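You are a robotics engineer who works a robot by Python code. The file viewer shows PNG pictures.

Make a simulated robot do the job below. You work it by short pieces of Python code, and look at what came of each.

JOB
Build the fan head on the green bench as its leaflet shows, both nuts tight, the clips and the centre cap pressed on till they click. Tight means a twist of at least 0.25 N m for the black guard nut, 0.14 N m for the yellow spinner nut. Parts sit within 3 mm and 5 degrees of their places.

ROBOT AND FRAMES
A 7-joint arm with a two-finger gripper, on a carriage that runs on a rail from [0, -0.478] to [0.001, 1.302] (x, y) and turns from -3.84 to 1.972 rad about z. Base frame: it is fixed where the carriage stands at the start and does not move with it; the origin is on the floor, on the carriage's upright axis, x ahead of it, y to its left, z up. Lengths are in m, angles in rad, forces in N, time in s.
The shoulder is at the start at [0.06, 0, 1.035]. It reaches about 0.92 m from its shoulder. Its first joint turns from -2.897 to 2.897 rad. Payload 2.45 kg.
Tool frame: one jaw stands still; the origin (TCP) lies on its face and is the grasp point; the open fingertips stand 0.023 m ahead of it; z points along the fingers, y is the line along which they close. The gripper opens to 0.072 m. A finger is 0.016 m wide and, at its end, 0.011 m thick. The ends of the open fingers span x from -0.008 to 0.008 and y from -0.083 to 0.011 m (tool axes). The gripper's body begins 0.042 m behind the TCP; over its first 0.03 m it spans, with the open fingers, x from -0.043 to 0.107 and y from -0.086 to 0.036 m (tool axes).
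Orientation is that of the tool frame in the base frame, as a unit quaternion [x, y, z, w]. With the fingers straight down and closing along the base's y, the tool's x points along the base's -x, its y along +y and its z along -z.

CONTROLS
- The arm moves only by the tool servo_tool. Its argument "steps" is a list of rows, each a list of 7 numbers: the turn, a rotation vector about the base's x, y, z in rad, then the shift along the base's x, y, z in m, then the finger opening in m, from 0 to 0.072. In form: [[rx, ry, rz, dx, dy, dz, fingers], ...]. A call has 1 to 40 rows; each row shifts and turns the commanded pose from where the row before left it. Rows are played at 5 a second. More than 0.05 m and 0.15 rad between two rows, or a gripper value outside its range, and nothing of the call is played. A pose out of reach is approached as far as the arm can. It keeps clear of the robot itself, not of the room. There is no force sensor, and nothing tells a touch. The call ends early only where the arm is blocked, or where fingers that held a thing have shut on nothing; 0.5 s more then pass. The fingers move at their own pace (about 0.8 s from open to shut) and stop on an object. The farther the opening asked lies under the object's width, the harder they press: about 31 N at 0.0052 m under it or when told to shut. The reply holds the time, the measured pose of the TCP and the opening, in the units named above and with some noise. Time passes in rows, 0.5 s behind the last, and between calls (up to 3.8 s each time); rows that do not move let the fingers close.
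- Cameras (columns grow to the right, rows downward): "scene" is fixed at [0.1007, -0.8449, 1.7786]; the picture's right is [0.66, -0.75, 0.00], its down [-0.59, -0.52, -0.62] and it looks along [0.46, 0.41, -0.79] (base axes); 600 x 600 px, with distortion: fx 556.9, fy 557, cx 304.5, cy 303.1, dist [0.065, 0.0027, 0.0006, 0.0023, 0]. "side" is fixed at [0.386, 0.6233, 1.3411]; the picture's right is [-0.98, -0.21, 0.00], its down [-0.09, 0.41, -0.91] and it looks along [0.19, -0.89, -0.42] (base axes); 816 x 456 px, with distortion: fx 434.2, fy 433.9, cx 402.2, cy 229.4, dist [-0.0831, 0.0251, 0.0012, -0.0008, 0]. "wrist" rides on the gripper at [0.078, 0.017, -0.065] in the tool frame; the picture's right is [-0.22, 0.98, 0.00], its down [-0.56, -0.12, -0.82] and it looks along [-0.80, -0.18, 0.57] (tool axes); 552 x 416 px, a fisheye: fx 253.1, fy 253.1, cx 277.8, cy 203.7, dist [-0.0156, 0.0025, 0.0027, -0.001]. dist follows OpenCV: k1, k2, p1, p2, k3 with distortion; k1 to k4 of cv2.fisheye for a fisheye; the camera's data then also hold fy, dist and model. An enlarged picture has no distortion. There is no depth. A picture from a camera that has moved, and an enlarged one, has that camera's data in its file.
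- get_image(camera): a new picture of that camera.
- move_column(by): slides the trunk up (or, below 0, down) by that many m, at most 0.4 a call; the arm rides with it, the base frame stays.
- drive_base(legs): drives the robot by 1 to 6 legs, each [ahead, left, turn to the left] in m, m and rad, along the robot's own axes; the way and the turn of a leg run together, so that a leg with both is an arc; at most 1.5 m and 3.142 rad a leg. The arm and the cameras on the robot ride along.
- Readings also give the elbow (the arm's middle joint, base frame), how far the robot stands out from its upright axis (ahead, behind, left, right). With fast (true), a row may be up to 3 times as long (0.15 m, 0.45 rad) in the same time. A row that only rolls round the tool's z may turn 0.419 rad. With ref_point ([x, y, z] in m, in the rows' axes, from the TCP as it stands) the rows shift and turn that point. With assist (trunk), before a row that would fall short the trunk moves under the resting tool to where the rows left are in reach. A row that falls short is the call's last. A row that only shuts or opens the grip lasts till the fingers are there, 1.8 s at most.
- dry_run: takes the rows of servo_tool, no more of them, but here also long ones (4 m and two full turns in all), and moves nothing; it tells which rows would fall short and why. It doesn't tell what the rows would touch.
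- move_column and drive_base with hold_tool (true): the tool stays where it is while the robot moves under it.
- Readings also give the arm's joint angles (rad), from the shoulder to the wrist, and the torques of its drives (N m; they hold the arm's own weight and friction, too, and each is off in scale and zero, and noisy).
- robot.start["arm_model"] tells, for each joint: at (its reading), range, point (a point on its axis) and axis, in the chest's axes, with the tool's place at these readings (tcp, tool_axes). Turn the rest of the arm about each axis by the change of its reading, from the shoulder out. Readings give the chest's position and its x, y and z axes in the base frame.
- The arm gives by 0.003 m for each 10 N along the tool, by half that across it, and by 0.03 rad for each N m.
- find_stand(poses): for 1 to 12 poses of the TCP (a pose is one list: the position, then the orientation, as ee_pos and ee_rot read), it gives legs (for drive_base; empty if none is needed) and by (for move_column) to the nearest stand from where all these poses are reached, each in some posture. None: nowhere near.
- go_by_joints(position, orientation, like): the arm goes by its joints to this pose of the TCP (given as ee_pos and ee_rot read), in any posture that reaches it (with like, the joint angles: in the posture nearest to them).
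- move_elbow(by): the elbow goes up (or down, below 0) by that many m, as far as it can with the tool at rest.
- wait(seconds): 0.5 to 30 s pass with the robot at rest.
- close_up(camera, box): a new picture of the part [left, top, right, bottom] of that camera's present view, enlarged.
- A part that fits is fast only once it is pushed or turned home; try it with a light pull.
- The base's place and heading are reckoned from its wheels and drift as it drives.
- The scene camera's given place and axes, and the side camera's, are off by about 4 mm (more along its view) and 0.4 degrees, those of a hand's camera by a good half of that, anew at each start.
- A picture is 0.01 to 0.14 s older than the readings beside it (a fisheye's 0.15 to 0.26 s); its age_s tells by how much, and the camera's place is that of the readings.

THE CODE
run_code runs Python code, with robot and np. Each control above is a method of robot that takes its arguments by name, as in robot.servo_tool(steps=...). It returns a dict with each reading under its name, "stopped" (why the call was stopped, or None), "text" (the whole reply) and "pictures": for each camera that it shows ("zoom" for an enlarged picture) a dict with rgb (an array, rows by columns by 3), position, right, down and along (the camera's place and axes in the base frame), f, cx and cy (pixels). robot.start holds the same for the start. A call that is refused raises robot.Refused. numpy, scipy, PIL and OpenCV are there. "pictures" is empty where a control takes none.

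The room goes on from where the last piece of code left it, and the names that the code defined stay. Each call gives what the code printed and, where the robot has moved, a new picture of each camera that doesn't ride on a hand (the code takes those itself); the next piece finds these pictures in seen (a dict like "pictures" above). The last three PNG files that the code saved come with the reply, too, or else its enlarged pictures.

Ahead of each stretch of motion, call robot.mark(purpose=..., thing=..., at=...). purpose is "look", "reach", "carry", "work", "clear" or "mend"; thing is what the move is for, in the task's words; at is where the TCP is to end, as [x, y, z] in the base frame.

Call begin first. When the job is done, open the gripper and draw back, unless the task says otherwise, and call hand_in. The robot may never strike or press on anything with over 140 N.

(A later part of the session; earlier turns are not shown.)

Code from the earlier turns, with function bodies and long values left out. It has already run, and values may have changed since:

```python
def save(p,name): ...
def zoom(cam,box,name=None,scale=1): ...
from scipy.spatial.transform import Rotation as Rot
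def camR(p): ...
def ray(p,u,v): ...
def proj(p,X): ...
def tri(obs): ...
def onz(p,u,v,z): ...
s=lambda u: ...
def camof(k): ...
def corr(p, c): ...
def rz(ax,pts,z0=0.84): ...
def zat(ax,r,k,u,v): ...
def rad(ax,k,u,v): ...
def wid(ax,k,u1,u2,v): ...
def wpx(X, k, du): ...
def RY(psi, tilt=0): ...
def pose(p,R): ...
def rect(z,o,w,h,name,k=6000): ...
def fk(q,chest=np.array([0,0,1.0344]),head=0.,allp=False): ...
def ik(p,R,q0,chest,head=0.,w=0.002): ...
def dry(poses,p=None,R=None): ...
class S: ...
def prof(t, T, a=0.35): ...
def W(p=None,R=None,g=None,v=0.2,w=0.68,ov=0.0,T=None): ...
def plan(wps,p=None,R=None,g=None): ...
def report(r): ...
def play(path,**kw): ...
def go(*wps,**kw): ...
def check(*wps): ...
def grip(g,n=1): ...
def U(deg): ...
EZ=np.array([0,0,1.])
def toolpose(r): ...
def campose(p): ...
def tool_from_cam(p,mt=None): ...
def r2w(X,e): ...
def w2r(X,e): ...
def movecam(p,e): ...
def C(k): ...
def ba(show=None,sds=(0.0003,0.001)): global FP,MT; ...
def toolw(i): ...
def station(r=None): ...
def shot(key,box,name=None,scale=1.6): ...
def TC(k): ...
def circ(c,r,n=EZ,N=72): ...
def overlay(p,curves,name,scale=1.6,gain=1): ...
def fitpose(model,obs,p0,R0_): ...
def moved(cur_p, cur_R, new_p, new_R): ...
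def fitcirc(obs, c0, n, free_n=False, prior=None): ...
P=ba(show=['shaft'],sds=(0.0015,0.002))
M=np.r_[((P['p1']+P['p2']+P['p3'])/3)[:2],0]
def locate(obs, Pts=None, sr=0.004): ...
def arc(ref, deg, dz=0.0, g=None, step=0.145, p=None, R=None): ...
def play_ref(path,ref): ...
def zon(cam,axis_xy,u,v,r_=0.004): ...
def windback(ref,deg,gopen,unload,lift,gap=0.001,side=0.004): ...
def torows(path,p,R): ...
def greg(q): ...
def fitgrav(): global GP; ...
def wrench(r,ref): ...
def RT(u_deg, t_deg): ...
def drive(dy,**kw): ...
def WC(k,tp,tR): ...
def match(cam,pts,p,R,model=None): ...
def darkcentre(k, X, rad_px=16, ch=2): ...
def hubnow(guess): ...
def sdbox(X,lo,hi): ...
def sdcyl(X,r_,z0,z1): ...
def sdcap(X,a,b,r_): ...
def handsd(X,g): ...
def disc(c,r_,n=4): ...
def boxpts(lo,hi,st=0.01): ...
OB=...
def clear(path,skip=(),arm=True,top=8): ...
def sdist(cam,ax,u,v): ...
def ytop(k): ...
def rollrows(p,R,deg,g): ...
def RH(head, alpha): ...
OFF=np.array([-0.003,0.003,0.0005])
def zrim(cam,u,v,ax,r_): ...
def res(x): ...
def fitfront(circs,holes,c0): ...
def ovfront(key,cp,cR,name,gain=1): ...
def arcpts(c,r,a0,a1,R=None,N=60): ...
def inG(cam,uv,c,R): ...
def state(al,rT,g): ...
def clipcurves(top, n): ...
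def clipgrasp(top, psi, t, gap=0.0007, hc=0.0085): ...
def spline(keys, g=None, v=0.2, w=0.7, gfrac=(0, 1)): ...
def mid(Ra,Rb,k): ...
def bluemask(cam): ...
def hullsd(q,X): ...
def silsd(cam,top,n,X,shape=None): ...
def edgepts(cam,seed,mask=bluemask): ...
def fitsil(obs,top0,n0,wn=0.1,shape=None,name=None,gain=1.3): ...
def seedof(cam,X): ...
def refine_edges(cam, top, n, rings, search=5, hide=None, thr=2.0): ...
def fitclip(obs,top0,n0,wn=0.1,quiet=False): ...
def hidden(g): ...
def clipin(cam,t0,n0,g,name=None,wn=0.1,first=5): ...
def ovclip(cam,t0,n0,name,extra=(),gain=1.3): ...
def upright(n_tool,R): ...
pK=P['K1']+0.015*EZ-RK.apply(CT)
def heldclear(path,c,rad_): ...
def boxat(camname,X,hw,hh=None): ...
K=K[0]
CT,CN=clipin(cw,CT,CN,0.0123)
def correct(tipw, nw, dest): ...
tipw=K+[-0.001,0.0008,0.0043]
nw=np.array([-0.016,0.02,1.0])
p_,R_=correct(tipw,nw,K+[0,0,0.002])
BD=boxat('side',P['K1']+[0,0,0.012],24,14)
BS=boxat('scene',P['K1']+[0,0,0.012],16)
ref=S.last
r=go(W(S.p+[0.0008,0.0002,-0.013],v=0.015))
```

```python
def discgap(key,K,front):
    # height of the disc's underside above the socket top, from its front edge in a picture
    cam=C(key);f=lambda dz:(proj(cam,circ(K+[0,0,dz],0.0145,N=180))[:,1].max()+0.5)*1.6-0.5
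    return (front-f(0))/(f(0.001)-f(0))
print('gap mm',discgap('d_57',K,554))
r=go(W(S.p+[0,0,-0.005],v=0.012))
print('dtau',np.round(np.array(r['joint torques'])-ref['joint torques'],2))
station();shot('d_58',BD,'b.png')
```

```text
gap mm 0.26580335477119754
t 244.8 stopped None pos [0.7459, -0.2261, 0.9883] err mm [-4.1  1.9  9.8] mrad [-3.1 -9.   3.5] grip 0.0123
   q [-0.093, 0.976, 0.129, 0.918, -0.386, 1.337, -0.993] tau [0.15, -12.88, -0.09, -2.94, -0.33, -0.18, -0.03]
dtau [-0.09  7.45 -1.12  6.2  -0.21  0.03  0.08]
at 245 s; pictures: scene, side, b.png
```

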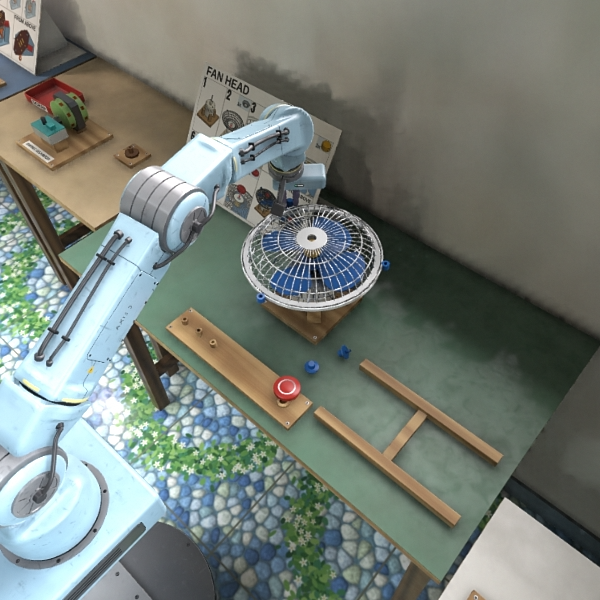

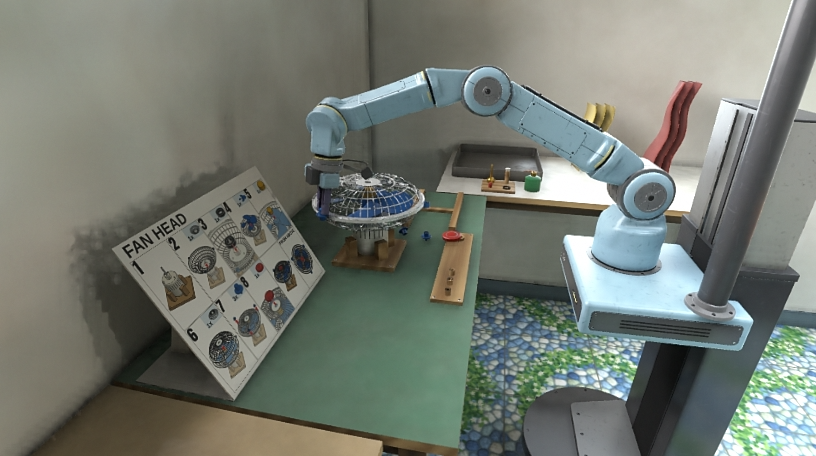

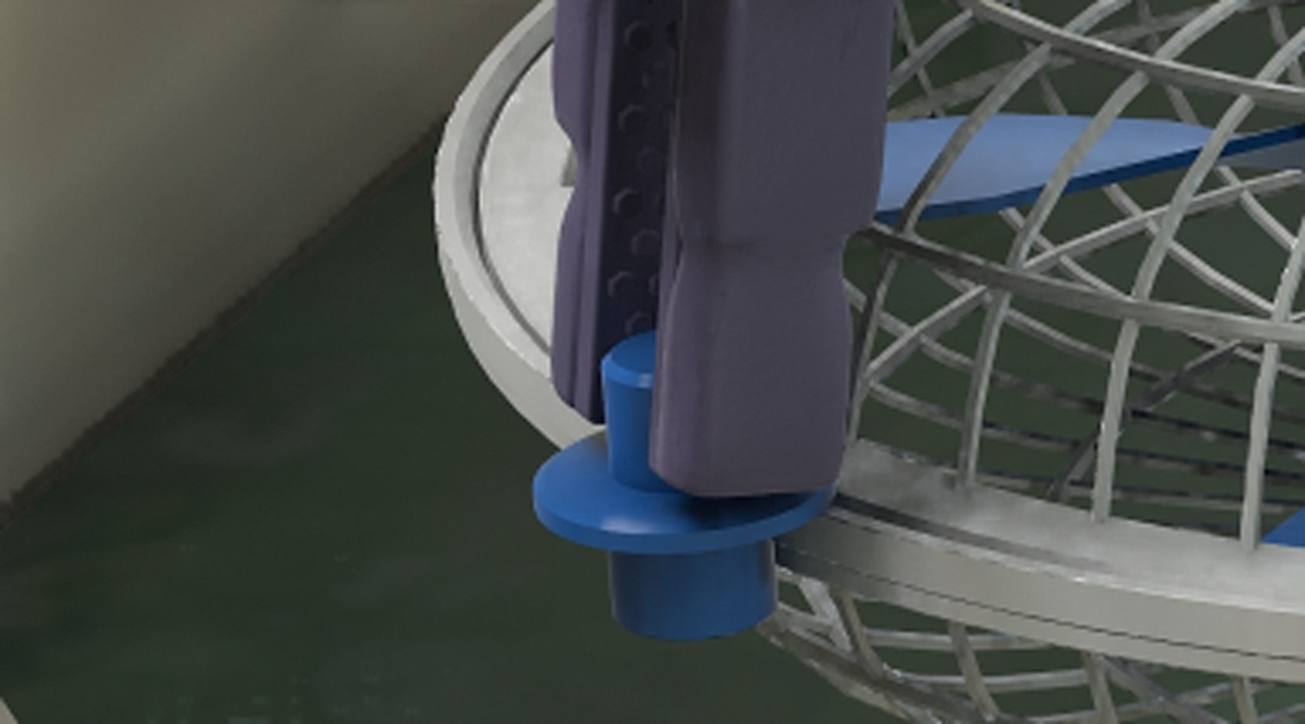

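```python
r=go(W(S.p+[0,0,-0.004],v=0.015))
print('dtau',np.round(np.array(r['joint torques'])-ref['joint torques'],2))
shot('d_58b',BD,'a.png')
if not r['stopped']:
    zc=r['ee_pos'][2]
    r=go(W([S.p[0],S.p[1],zc+0.0018],v=0.025))
    print('dtau',np.round(np.array(r['joint torques'])-ref['joint torques'],2))
    station();shot('d_59',BD,'b.png')
```

```text
t 245.5 stopped None pos [0.7459, -0.2261, 0.9882] err mm [-4.1  1.9 13.7] mrad [-5.  -9.8  3.4] grip 0.0123
   q [-0.094, 0.977, 0.127, 0.916, -0.386, 1.337, -0.991] tau [-0.82, -10.59, 0.04, -1.76, -0.25, -0.59, -0.03]
dtau [-1.06  9.74 -0.99  7.38 -0.13 -0.38  0.08]
t 247.0 stopped None pos [0.7462, -0.2261, 0.9884] err mm [-3.8  1.9 -1.6] mrad [-4.4 -0.9  3.9] grip 0.0123
   q [-0.096, 0.977, 0.126, 0.908, -0.393, 1.36, -1.0] tau [-0.9, -24.15, 1.27, -12.16, 0.09, -0.59, -0.09]
dtau [-1.14 -3.82  0.24 -3.02  0.21 -0.38  0.02]
at 247 s; pictures: scene, side, a.png, b.png
```

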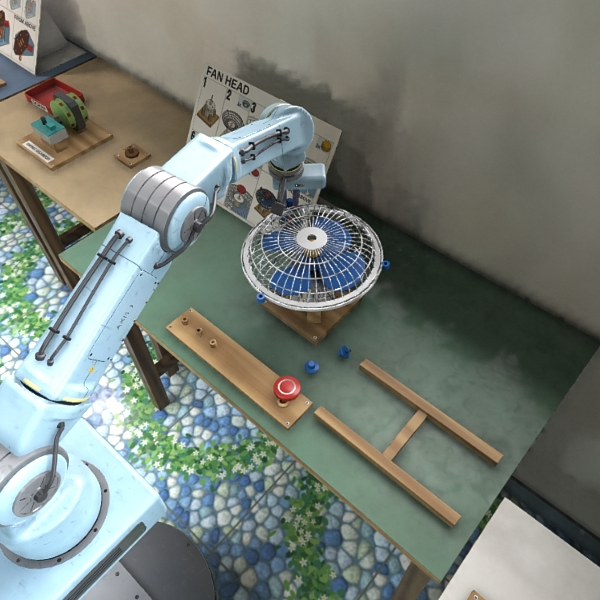

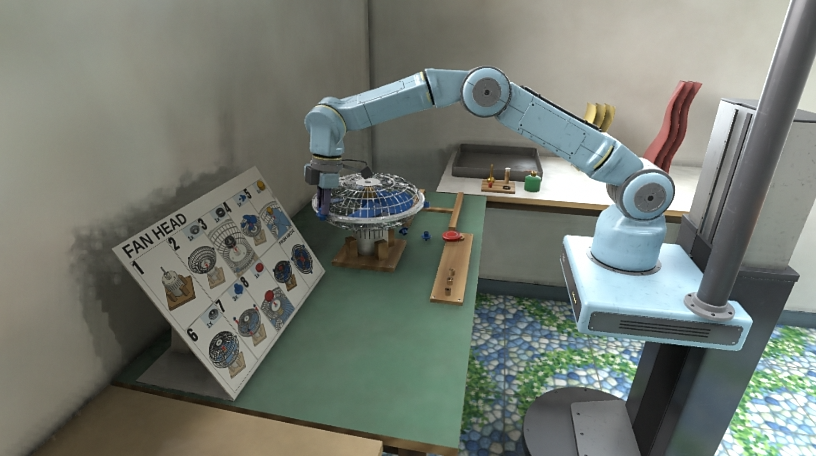

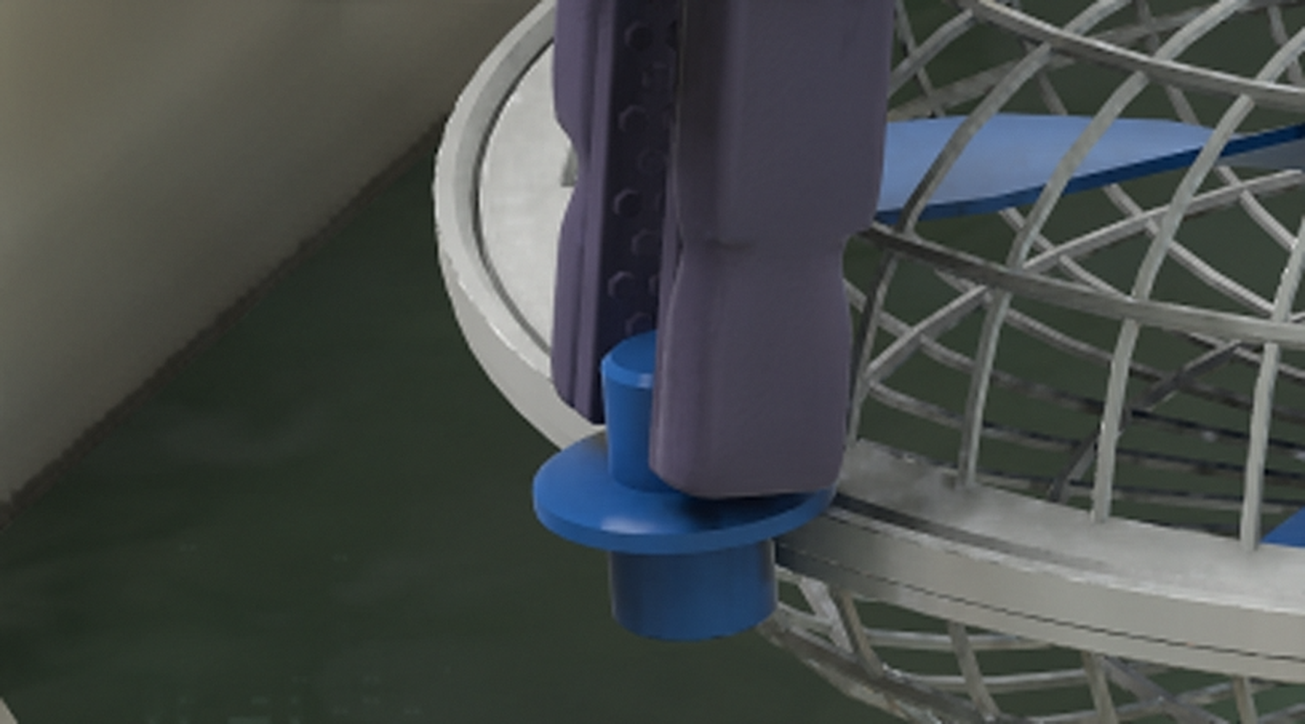

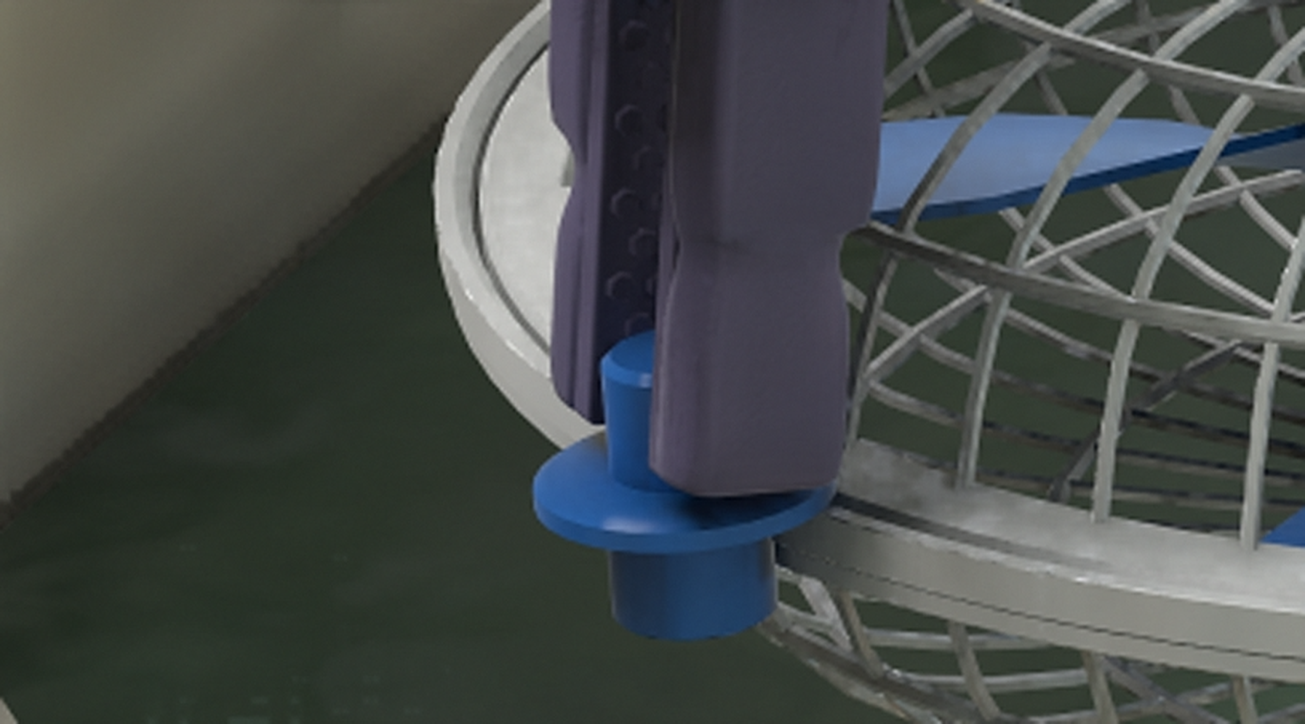

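```python
r=go(W(S.p+[0,0,0.002],v=0.01))
print('dtau',np.round(np.array(r['joint torques'])-ref['joint torques'],2))
station();shot('d_60',BD,'b.png')
```

```text
t 247.7 stopped None pos [0.7463, -0.2248, 0.995] err mm [-3.7  3.2  3. ] mrad [-4.4 -0.9  3.9] grip 0.0123
   q [-0.096, 0.976, 0.126, 0.897, -0.396, 1.375, -1.005] tau [-0.48, -20.61, 0.63, -9.11, -0.11, -0.18, -0.18]
dtau [-0.72 -0.28 -0.4   0.03  0.01  0.03 -0.07]
at 248 s; pictures: scene, side, b.png
```

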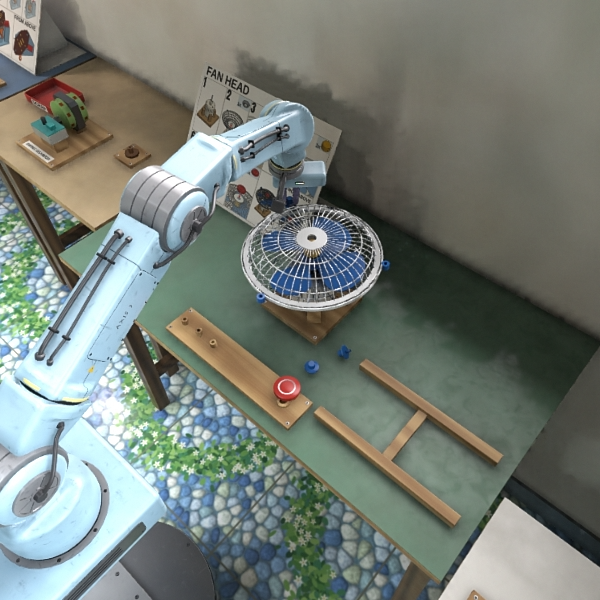

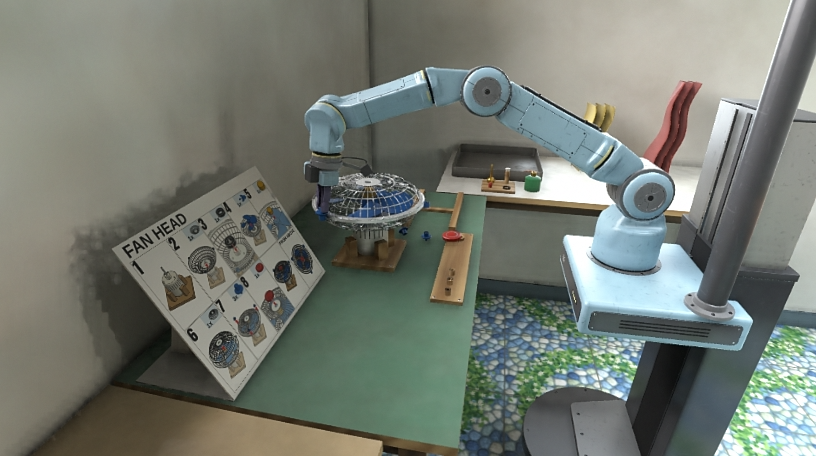

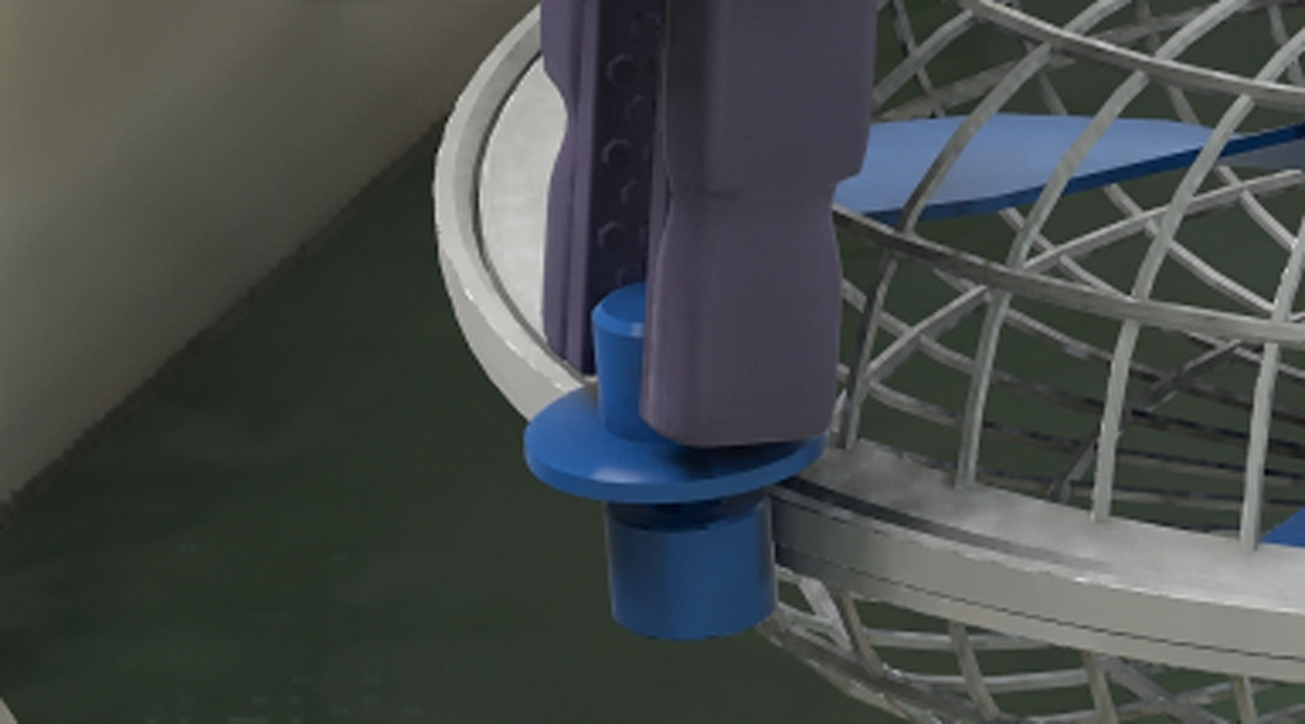

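```python
robot.mark(purpose='work',thing='first clip',at=list(pK))
zseat=0.9883
x_,y_=S.p[0],S.p[1]-0.0006
r=go(W([x_,y_,S.p[2]+0.013],v=0.03),W([x_,y_,zseat+0.003-0.0025],v=0.025))
ref=r
for k in range(5):
    r=play([(S.p-[0,0,0.0012],S.R,S.g)])
    print('   -> above seat mm',round((r['ee_pos'][2]-zseat)*1000,1),'dtau',np.round(np.array(r['joint torques'])-ref['joint torques'],2))
    if r['ee_pos'][2]-zseat<0.0004: break
station();shot('d_61',BD,'b.png')
```

```text
t 249.9 stopped None pos [0.7468, -0.2265, 0.9926] err mm [-3.2  2.1  3.8] mrad [-3.3  1.7  4.1] grip 0.0123
   q [-0.096, 0.979, 0.126, 0.901, -0.394, 1.368, -1.004] tau [0.01, -20.7, 1.09, -8.83, -0.05, -0.44, -0.06]
t 250.4 stopped None pos [0.7459, -0.2259, 0.9918] err mm [-4.1  2.7  4.2] mrad [-4.4 -0.9  3.9] grip 0.0123
   q [-0.096, 0.979, 0.126, 0.904, -0.393, 1.361, -1.002] tau [0.01, -20.31, 0.76, -7.78, -0.03, -0.29, 0.0]
   -> above seat mm 3.5 dtau [ 0.    0.39 -0.33  1.05  0.02  0.15  0.06]
t 251.0 stopped None pos [0.7463, -0.2263, 0.9902] err mm [-3.7  2.3  3.8] mrad [-3.3  1.7  4.1] grip 0.0123
   q [-0.094, 0.979, 0.126, 0.906, -0.393, 1.36, -1.002] tau [1.41, -19.97, 0.36, -8.89, -0.32, -0.92, -0.06]
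   -> above seat mm 1.9 dtau [ 1.4   0.73 -0.73 -0.06 -0.27 -0.48  0.  ]
t 251.3 stopped None pos [0.7463, -0.2263, 0.9901] err mm [-3.7  2.3  4.9] mrad [-3.3  1.7  4.1] grip 0.0123
   q [-0.096, 0.981, 0.126, 0.902, -0.393, 1.361, -1.002] tau [0.03, -18.64, 0.35, -8.85, -0.32, -1.0, -0.02]
   -> above seat mm 1.8 dtau [ 0.02  2.06 -0.74 -0.02 -0.27 -0.56  0.04]
t 251.7 stopped None pos [0.7462, -0.2263, 0.9901] err mm [-3.8  2.3  6.1] mrad [-4.4 -0.9  3.9] grip 0.0123
   q [-0.094, 0.979, 0.127, 0.909, -0.391, 1.353, -1.0] tau [1.32, -17.85, 0.44, -7.18, -0.29, -0.7, -0.08]
   -> above seat mm 1.8 dtau [ 1.31  2.85 -0.65  1.65 -0.24 -0.26 -0.02]
t 252.0 stopped None pos [0.7462, -0.2263, 0.9901] err mm [-3.8  2.3  7.3] mrad [-3.6 -2.8  3.9] grip 0.0123
   q [-0.094, 0.979, 0.127, 0.909, -0.391, 1.353, -0.998] tau [2.21, -17.38, 0.07, -6.2, -0.32, -0.69, -0.01]
   -> above seat mm 1.8 dtau [ 2.2   3.32 -1.02  2.63 -0.27 -0.25  0.05]
at 252 s; pictures: scene, side, b.png
```

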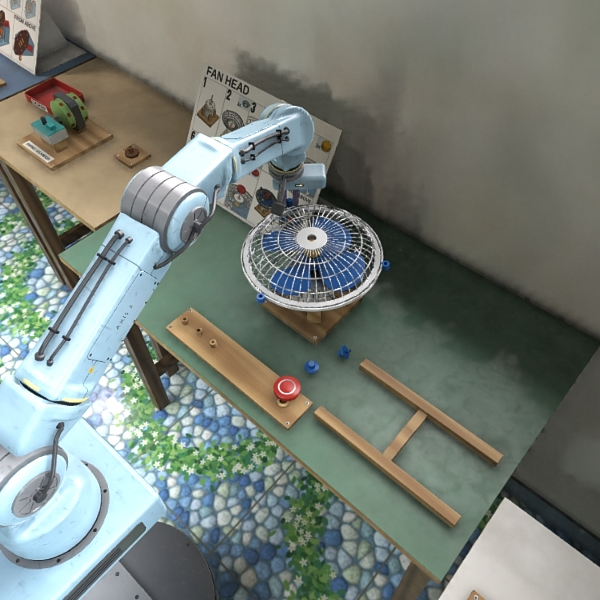

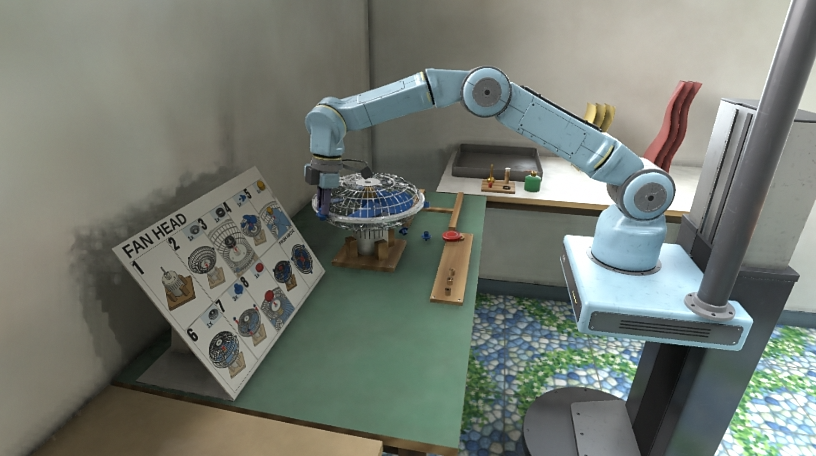

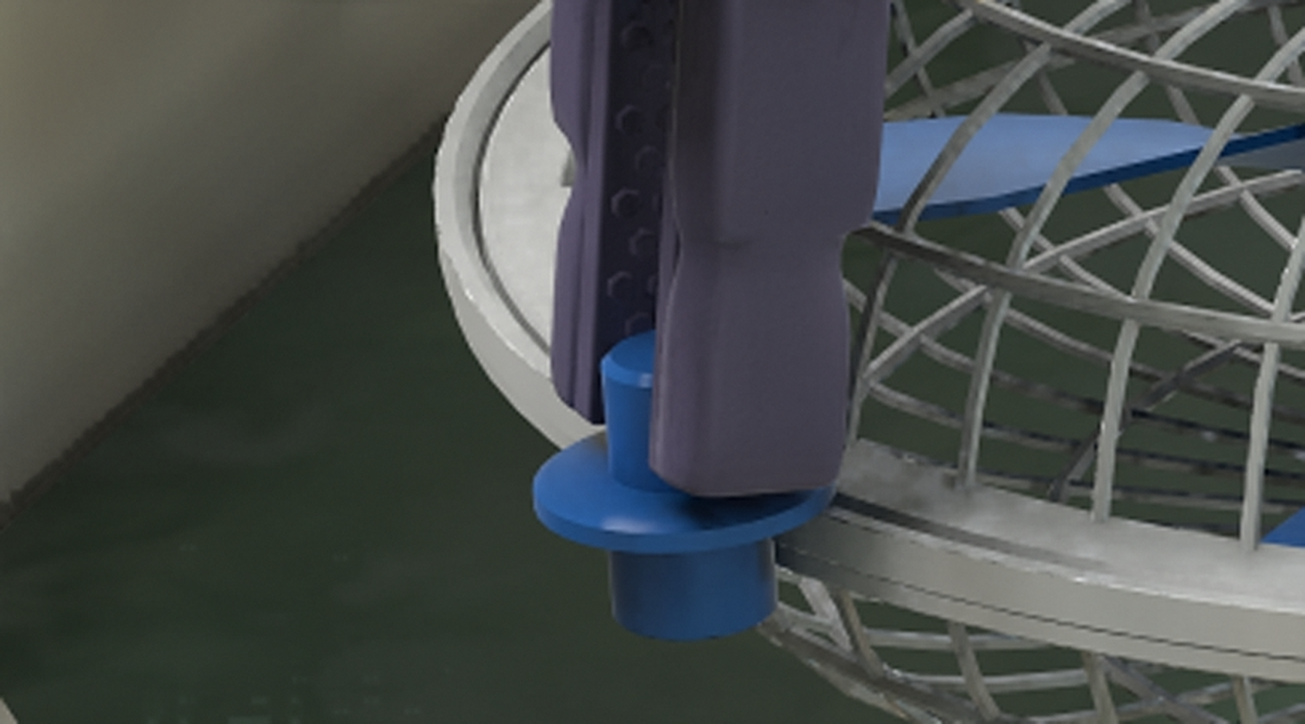

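```python
zfree=S.p[2]+0.0035
r=go(W([x_,y_,zfree-0.013],v=0.02));print('dtau',np.round(np.array(r['joint torques'])-ref['joint torques'],2))
if not r['stopped']:
    r=go(W([x_,y_,zfree+0.0028],v=0.025));print('dtau',np.round(np.array(r['joint torques'])-ref['joint torques'],2),zfree)
station();shot('d_62',BD,'b.png')
```

```text
t 253.1 stopped None pos [0.7459, -0.2263, 0.99] err mm [-4.1  2.3 16.7] mrad [ -6.  -12.6   3.9] grip 0.0123
   q [-0.094, 0.976, 0.127, 0.918, -0.386, 1.333, -0.993] tau [2.02, -9.36, -0.56, -0.9, -0.68, -0.38, -0.05]
dtau [ 2.01 11.34 -1.65  7.93 -0.63  0.06  0.01]
t 254.6 stopped None pos [0.7462, -0.2263, 0.9901] err mm [-3.8  2.3  1. ] mrad [-6.2 -1.7  3.8] grip 0.0123
   q [-0.096, 0.976, 0.126, 0.911, -0.391, 1.354, -0.998] tau [-0.12, -21.65, 0.78, -10.27, -0.03, -0.45, -0.08]
dtau [-0.13 -0.95 -0.31 -1.44  0.02 -0.01 -0.02] 0.9863000000000001
at 255 s; pictures: scene, side, b.png
```

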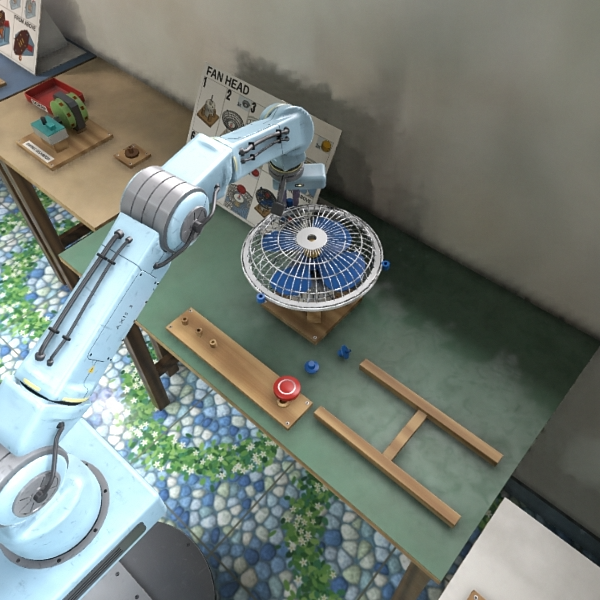

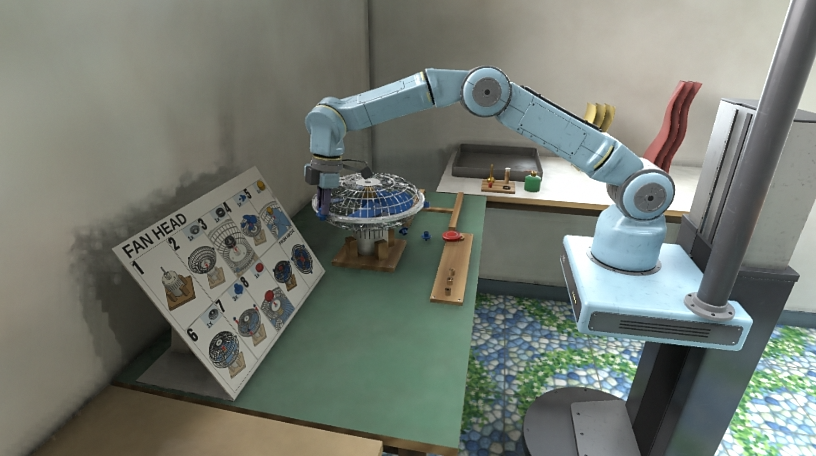

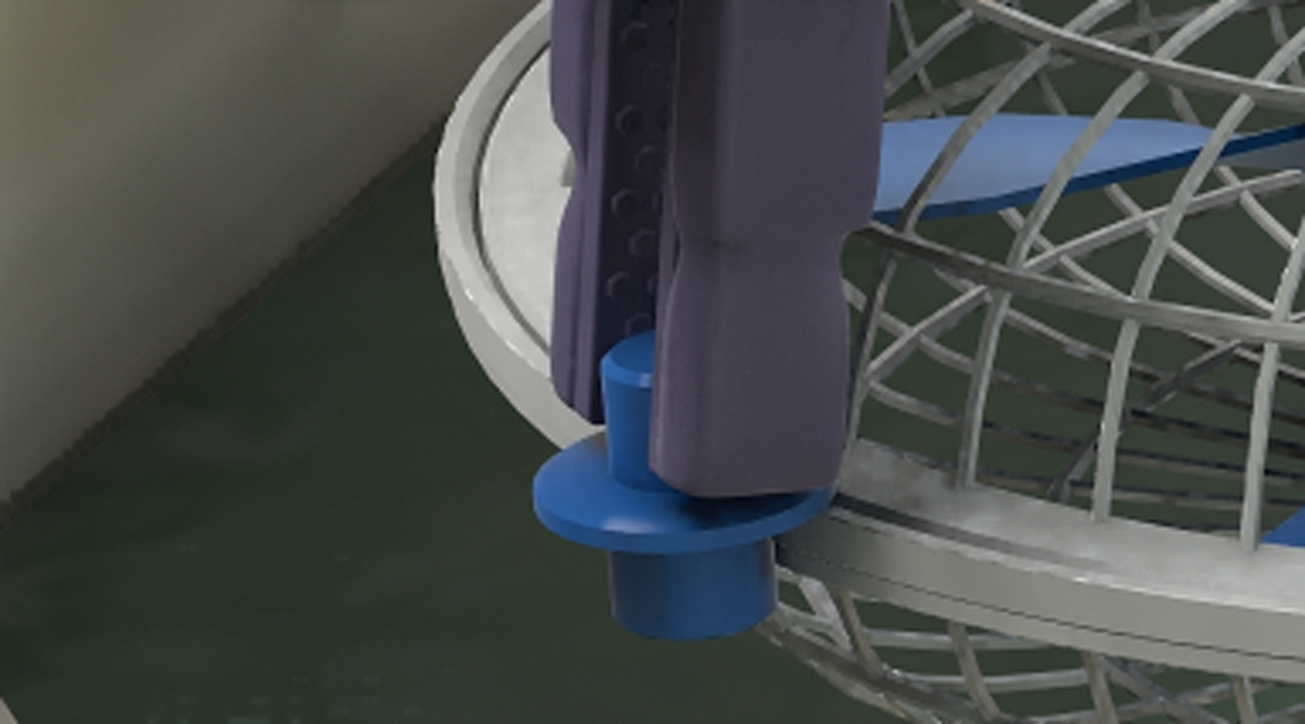

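```python
r=play([(S.p+[0,0,0.0008],S.R,S.g)]);print('dtau',np.round(np.array(r['joint torques'])-ref['joint torques'],2))
station();shot('d_63',BD,'b.png')
rr=robot.get_image(camera='side');print({k:v for k,v in rr.items() if k not in('pictures','text')})
```

```text
t 254.9 stopped None pos [0.7463, -0.2263, 0.9901] err mm [-3.7  2.3  0.2] mrad [-5.1  0.9  4. ] grip 0.0123
   q [-0.096, 0.977, 0.126, 0.908, -0.393, 1.358, -1.0] tau [1.52, -22.95, 1.03, -11.6, -0.17, -0.87, -0.06]
dtau [ 1.51 -2.25 -0.06 -2.77 -0.12 -0.43  0.  ]
{'stopped': None, 'taken': ''}
at 255 s; pictures: scene, side, b.png
```

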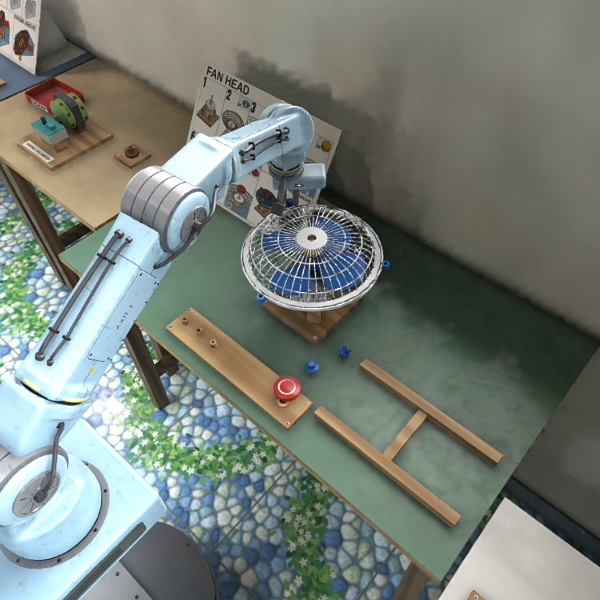

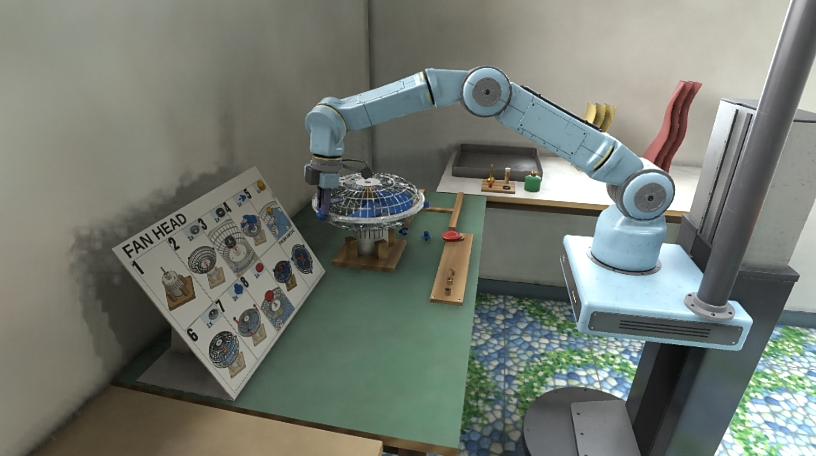

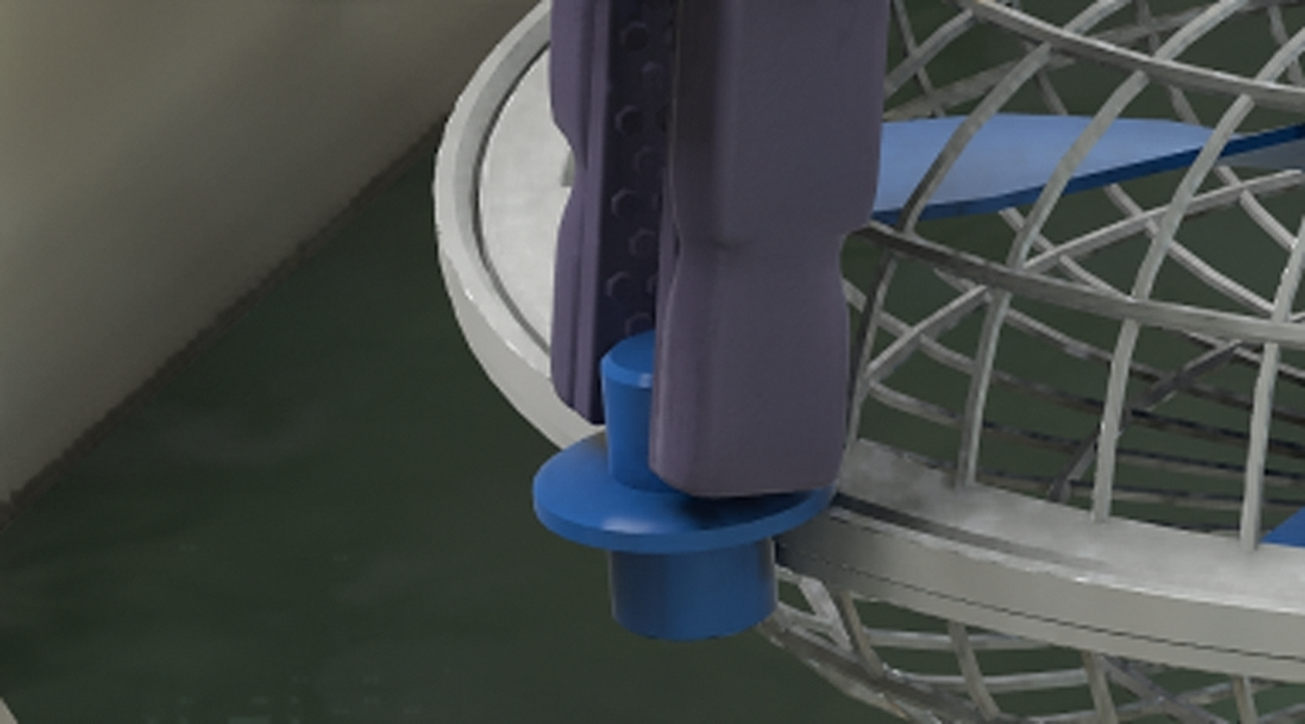

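```python
OB['clip1']=np.concatenate([circ(K+[0,0,0.015],0.007,N=16),circ(K+[0,0,0.003],0.0145,N=24)])
pB,RB=clipgrasp(P['clipB'],35,15,gap=0.003)
hB=pB-OFF-RB.apply([0,0,0.022])
sv=(S.p.copy(),S.R,S.g)
p1=np.array([x_,y_,0.9872]);p2=p1+S.R.apply([0,0.0025,0])+[0,0,0.0015]
pre=[(p1,S.R,0.0),(p1,S.R,0.021),(p2,S.R,0.021)]
S.p,S.g=p2,0.021
keys=[(p2+[0,0,0.035],S.R),(M+0.08*U(62)+[0,0,1.058],mid(S.R,RB,0.2)),(M+0.12*U(218)+[0,0,1.055],mid(S.R,RB,0.6)),(M+0.225*U(219)+[0,0,0.985],mid(S.R,RB,0.9)),(hB-RB.apply([0,0,0.04])+0.005*U(221),RB),(hB,RB)]
path=spline(keys,g=0.024)
S.p,S.R,S.g=sv
print(len(path),robot.dry_run(steps=torows(pre+path,S.p,S.R))['text']);clear(path[1:])
```

```text
18 every row is in reach
clearances mm: [(('front', 'M'), 13, 0), (('clip1', 'F'), 13, 0), (('clipB', 'F'), 13, 16), (('clip1', 'M'), 15, 0), (('clipB', 'M'), 15, 16), (('front', 'F'), 19, 0), (('rim', 'box'), 21, 16), (('cap', 'F'), 23, 16)] q end [ 0.48  0.73  0.21  2.01  0.19  0.31 -1.27]
at 255 s; pictures: scene, side
```

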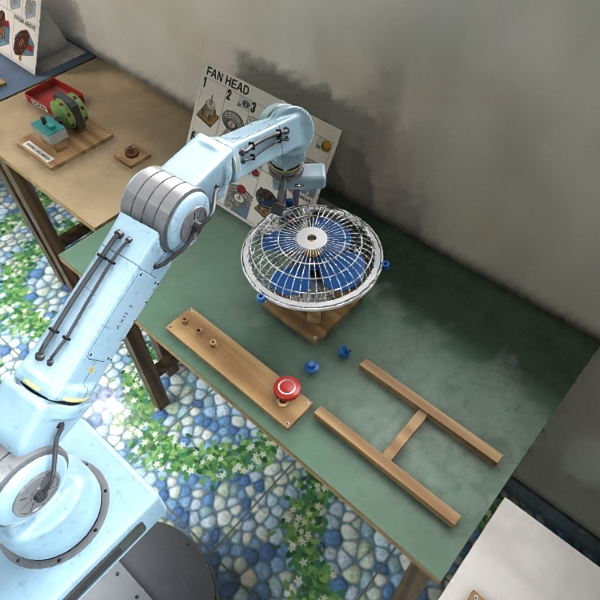

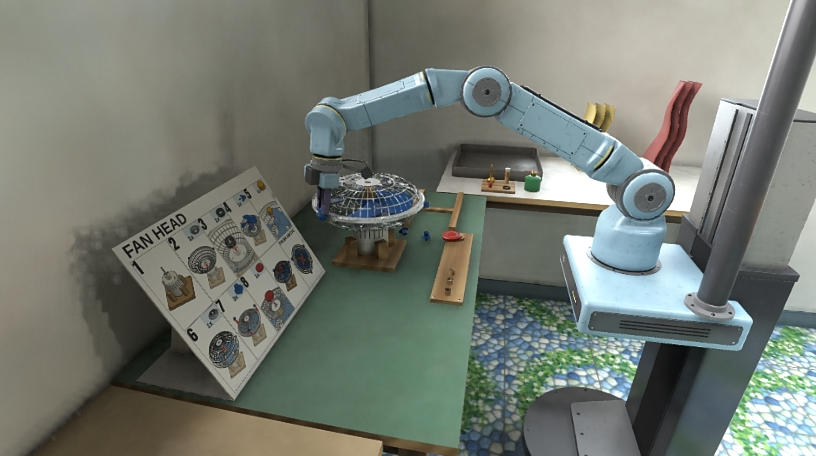

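```python
robot.mark(purpose='clear',thing='first clip',at=list(p2))
r=play(pre)
print('dtau',np.round(np.array(r['joint torques'])-ref['joint torques'],2))
assert r['grip_width']>0.019 and not r['stopped'] and abs(r['ee_pos'][2]-S.p[2])<0.006
robot.mark(purpose='reach',thing='second clip',at=list(pB))
r=play(path)
station();shot('d_64',BD,'b.png');shot('w_64',[200,70,340,190]);cw=TC('w_64');tp,tR=toolpose(S.last)
exp=tR.inv().apply(P['clipB']-tp);nz=tR.inv().apply(EZ)
t_,n_=fitsil([(cw,edgepts(cw,seedof(cw,exp-0.011*nz)))],exp,nz);print('expected',exp,nz,'seen',t_,n_)
t_,n_=clipin(cw,t_,n_,0.024,'a.png');print(t_,n_)
```

```text
t 256.2 stopped None pos [0.7444, -0.2246, 0.9904] err mm [-3.8  2.2  1.7] mrad [-7.   0.2  3.9] grip 0.0205
   q [-0.096, 0.97, 0.126, 0.92, -0.391, 1.351, -0.997] tau [-0.84, -20.32, 0.78, -8.72, -0.12, -0.22, -0.1]
dtau [-0.85  0.38 -0.31  0.11 -0.07  0.22 -0.04]
t 260.2 stopped None pos [0.5319, -0.4627, 0.8634] err mm [-3.9  3.5  3.5] mrad [-0.5  4.9  4.2] grip 0.0237
   q [0.487, 0.719, 0.222, 2.025, 0.162, 0.309, -1.243] tau [0.21, -15.43, 1.44, -5.11, -0.06, -0.33, -0.11]
  inliers 0.86 median 0.42
expected [-0.002  -0.0111  0.0403] [-0.2547  0.0024 -0.967 ] seen [-0.0034 -0.012   0.0393] [-0.2515  0.0054 -0.9679]
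  n 179 median 0.26 inl 0.87
[-0.0033 -0.0118  0.039 ] [-0.2484  0.0225 -0.9684]
at 260 s; pictures: scene, side, b.png, a.png
```

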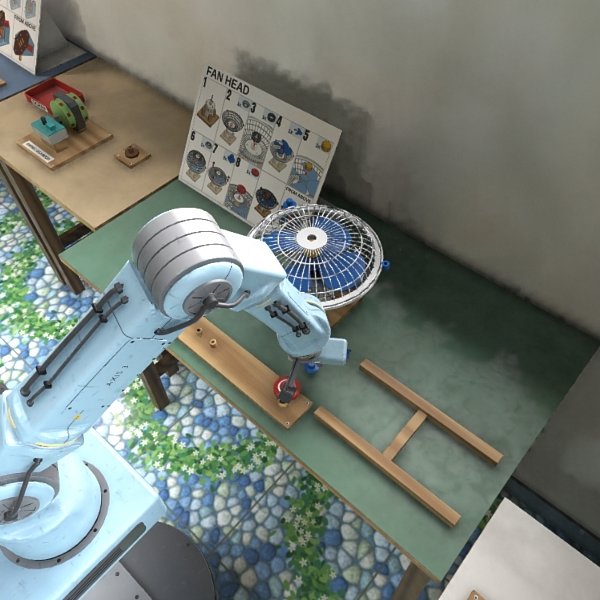

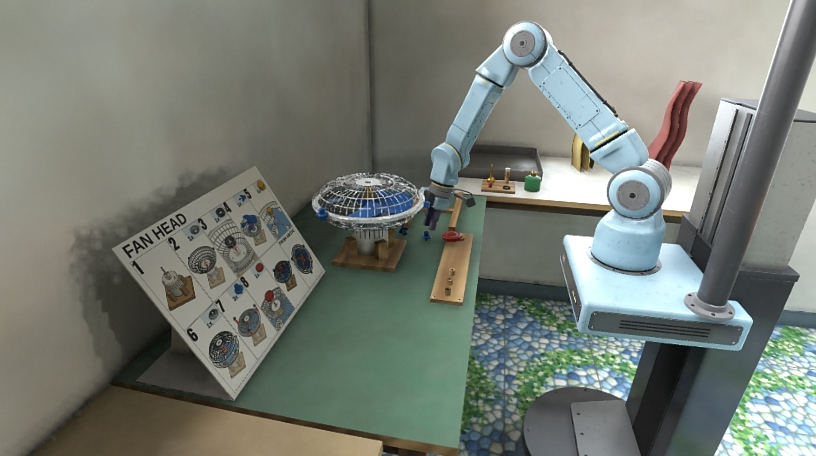

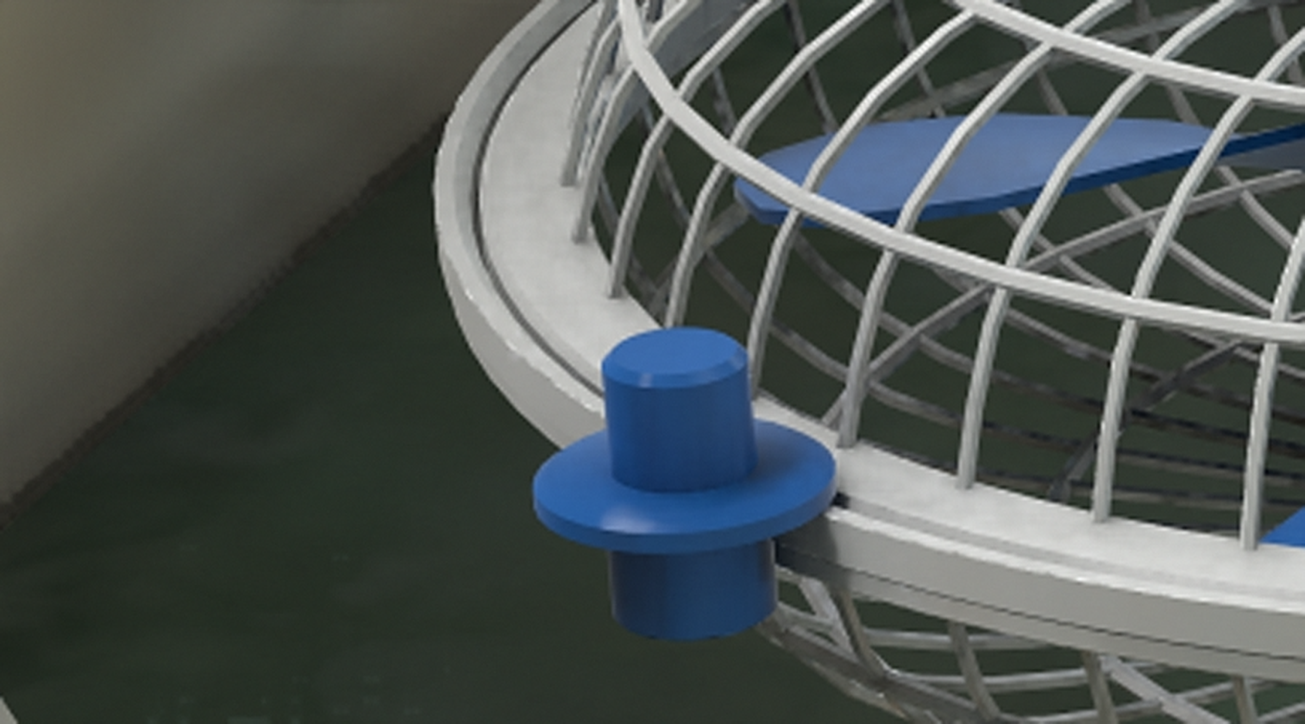

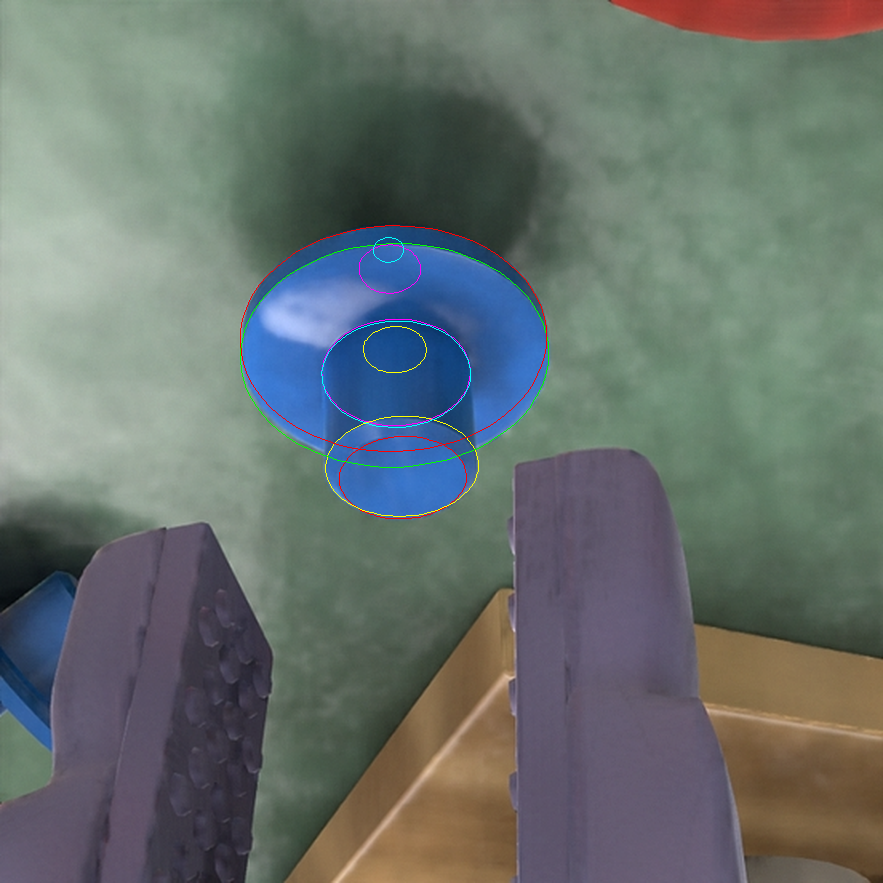

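```python
KT=np.array([0.001,-0.0088,0.0236])+0.0084*nz;KT[1]=-0.0088
r=go(W(S.p+S.R.apply(t_-KT),g=0.0205,v=0.04))
station();shot('w_65',[200,70,340,190]);cw=TC('w_65')
t_,n_=fitsil([(cw,edgepts(cw,seedof(cw,KT-0.011*nz)))],KT,nz,wn=40);print(KT,t_,n_)
t_,n_=clipin(cw,t_,n_,0.0205,'a.png');print(t_,n_)
BB=boxat('side',P['clipB']-[0,0,0.005],20,12);shot('d_65',BB,'b.png')
```

```text
t 261.7 stopped None pos [0.5405, -0.4609, 0.8412] err mm [-3.7  3.1  3.5] mrad [-0.5  4.9  4.2] grip 0.0203
   q [0.473, 0.777, 0.218, 1.997, 0.169, 0.272, -1.229] tau [-0.59, -15.98, 1.25, -4.87, -0.01, -0.3, -0.05]
  inliers 0.51 median 0.97
[-0.0011 -0.0088  0.0155] [-0.0007 -0.0091  0.0139] [-0.2506 -0.0048 -0.9681]
  n 152 median 0.26 inl 0.93
[-0.0007 -0.0091  0.0138] [-0.2608 -0.0022 -0.9654]
at 262 s; pictures: scene, side, a.png, b.png
```

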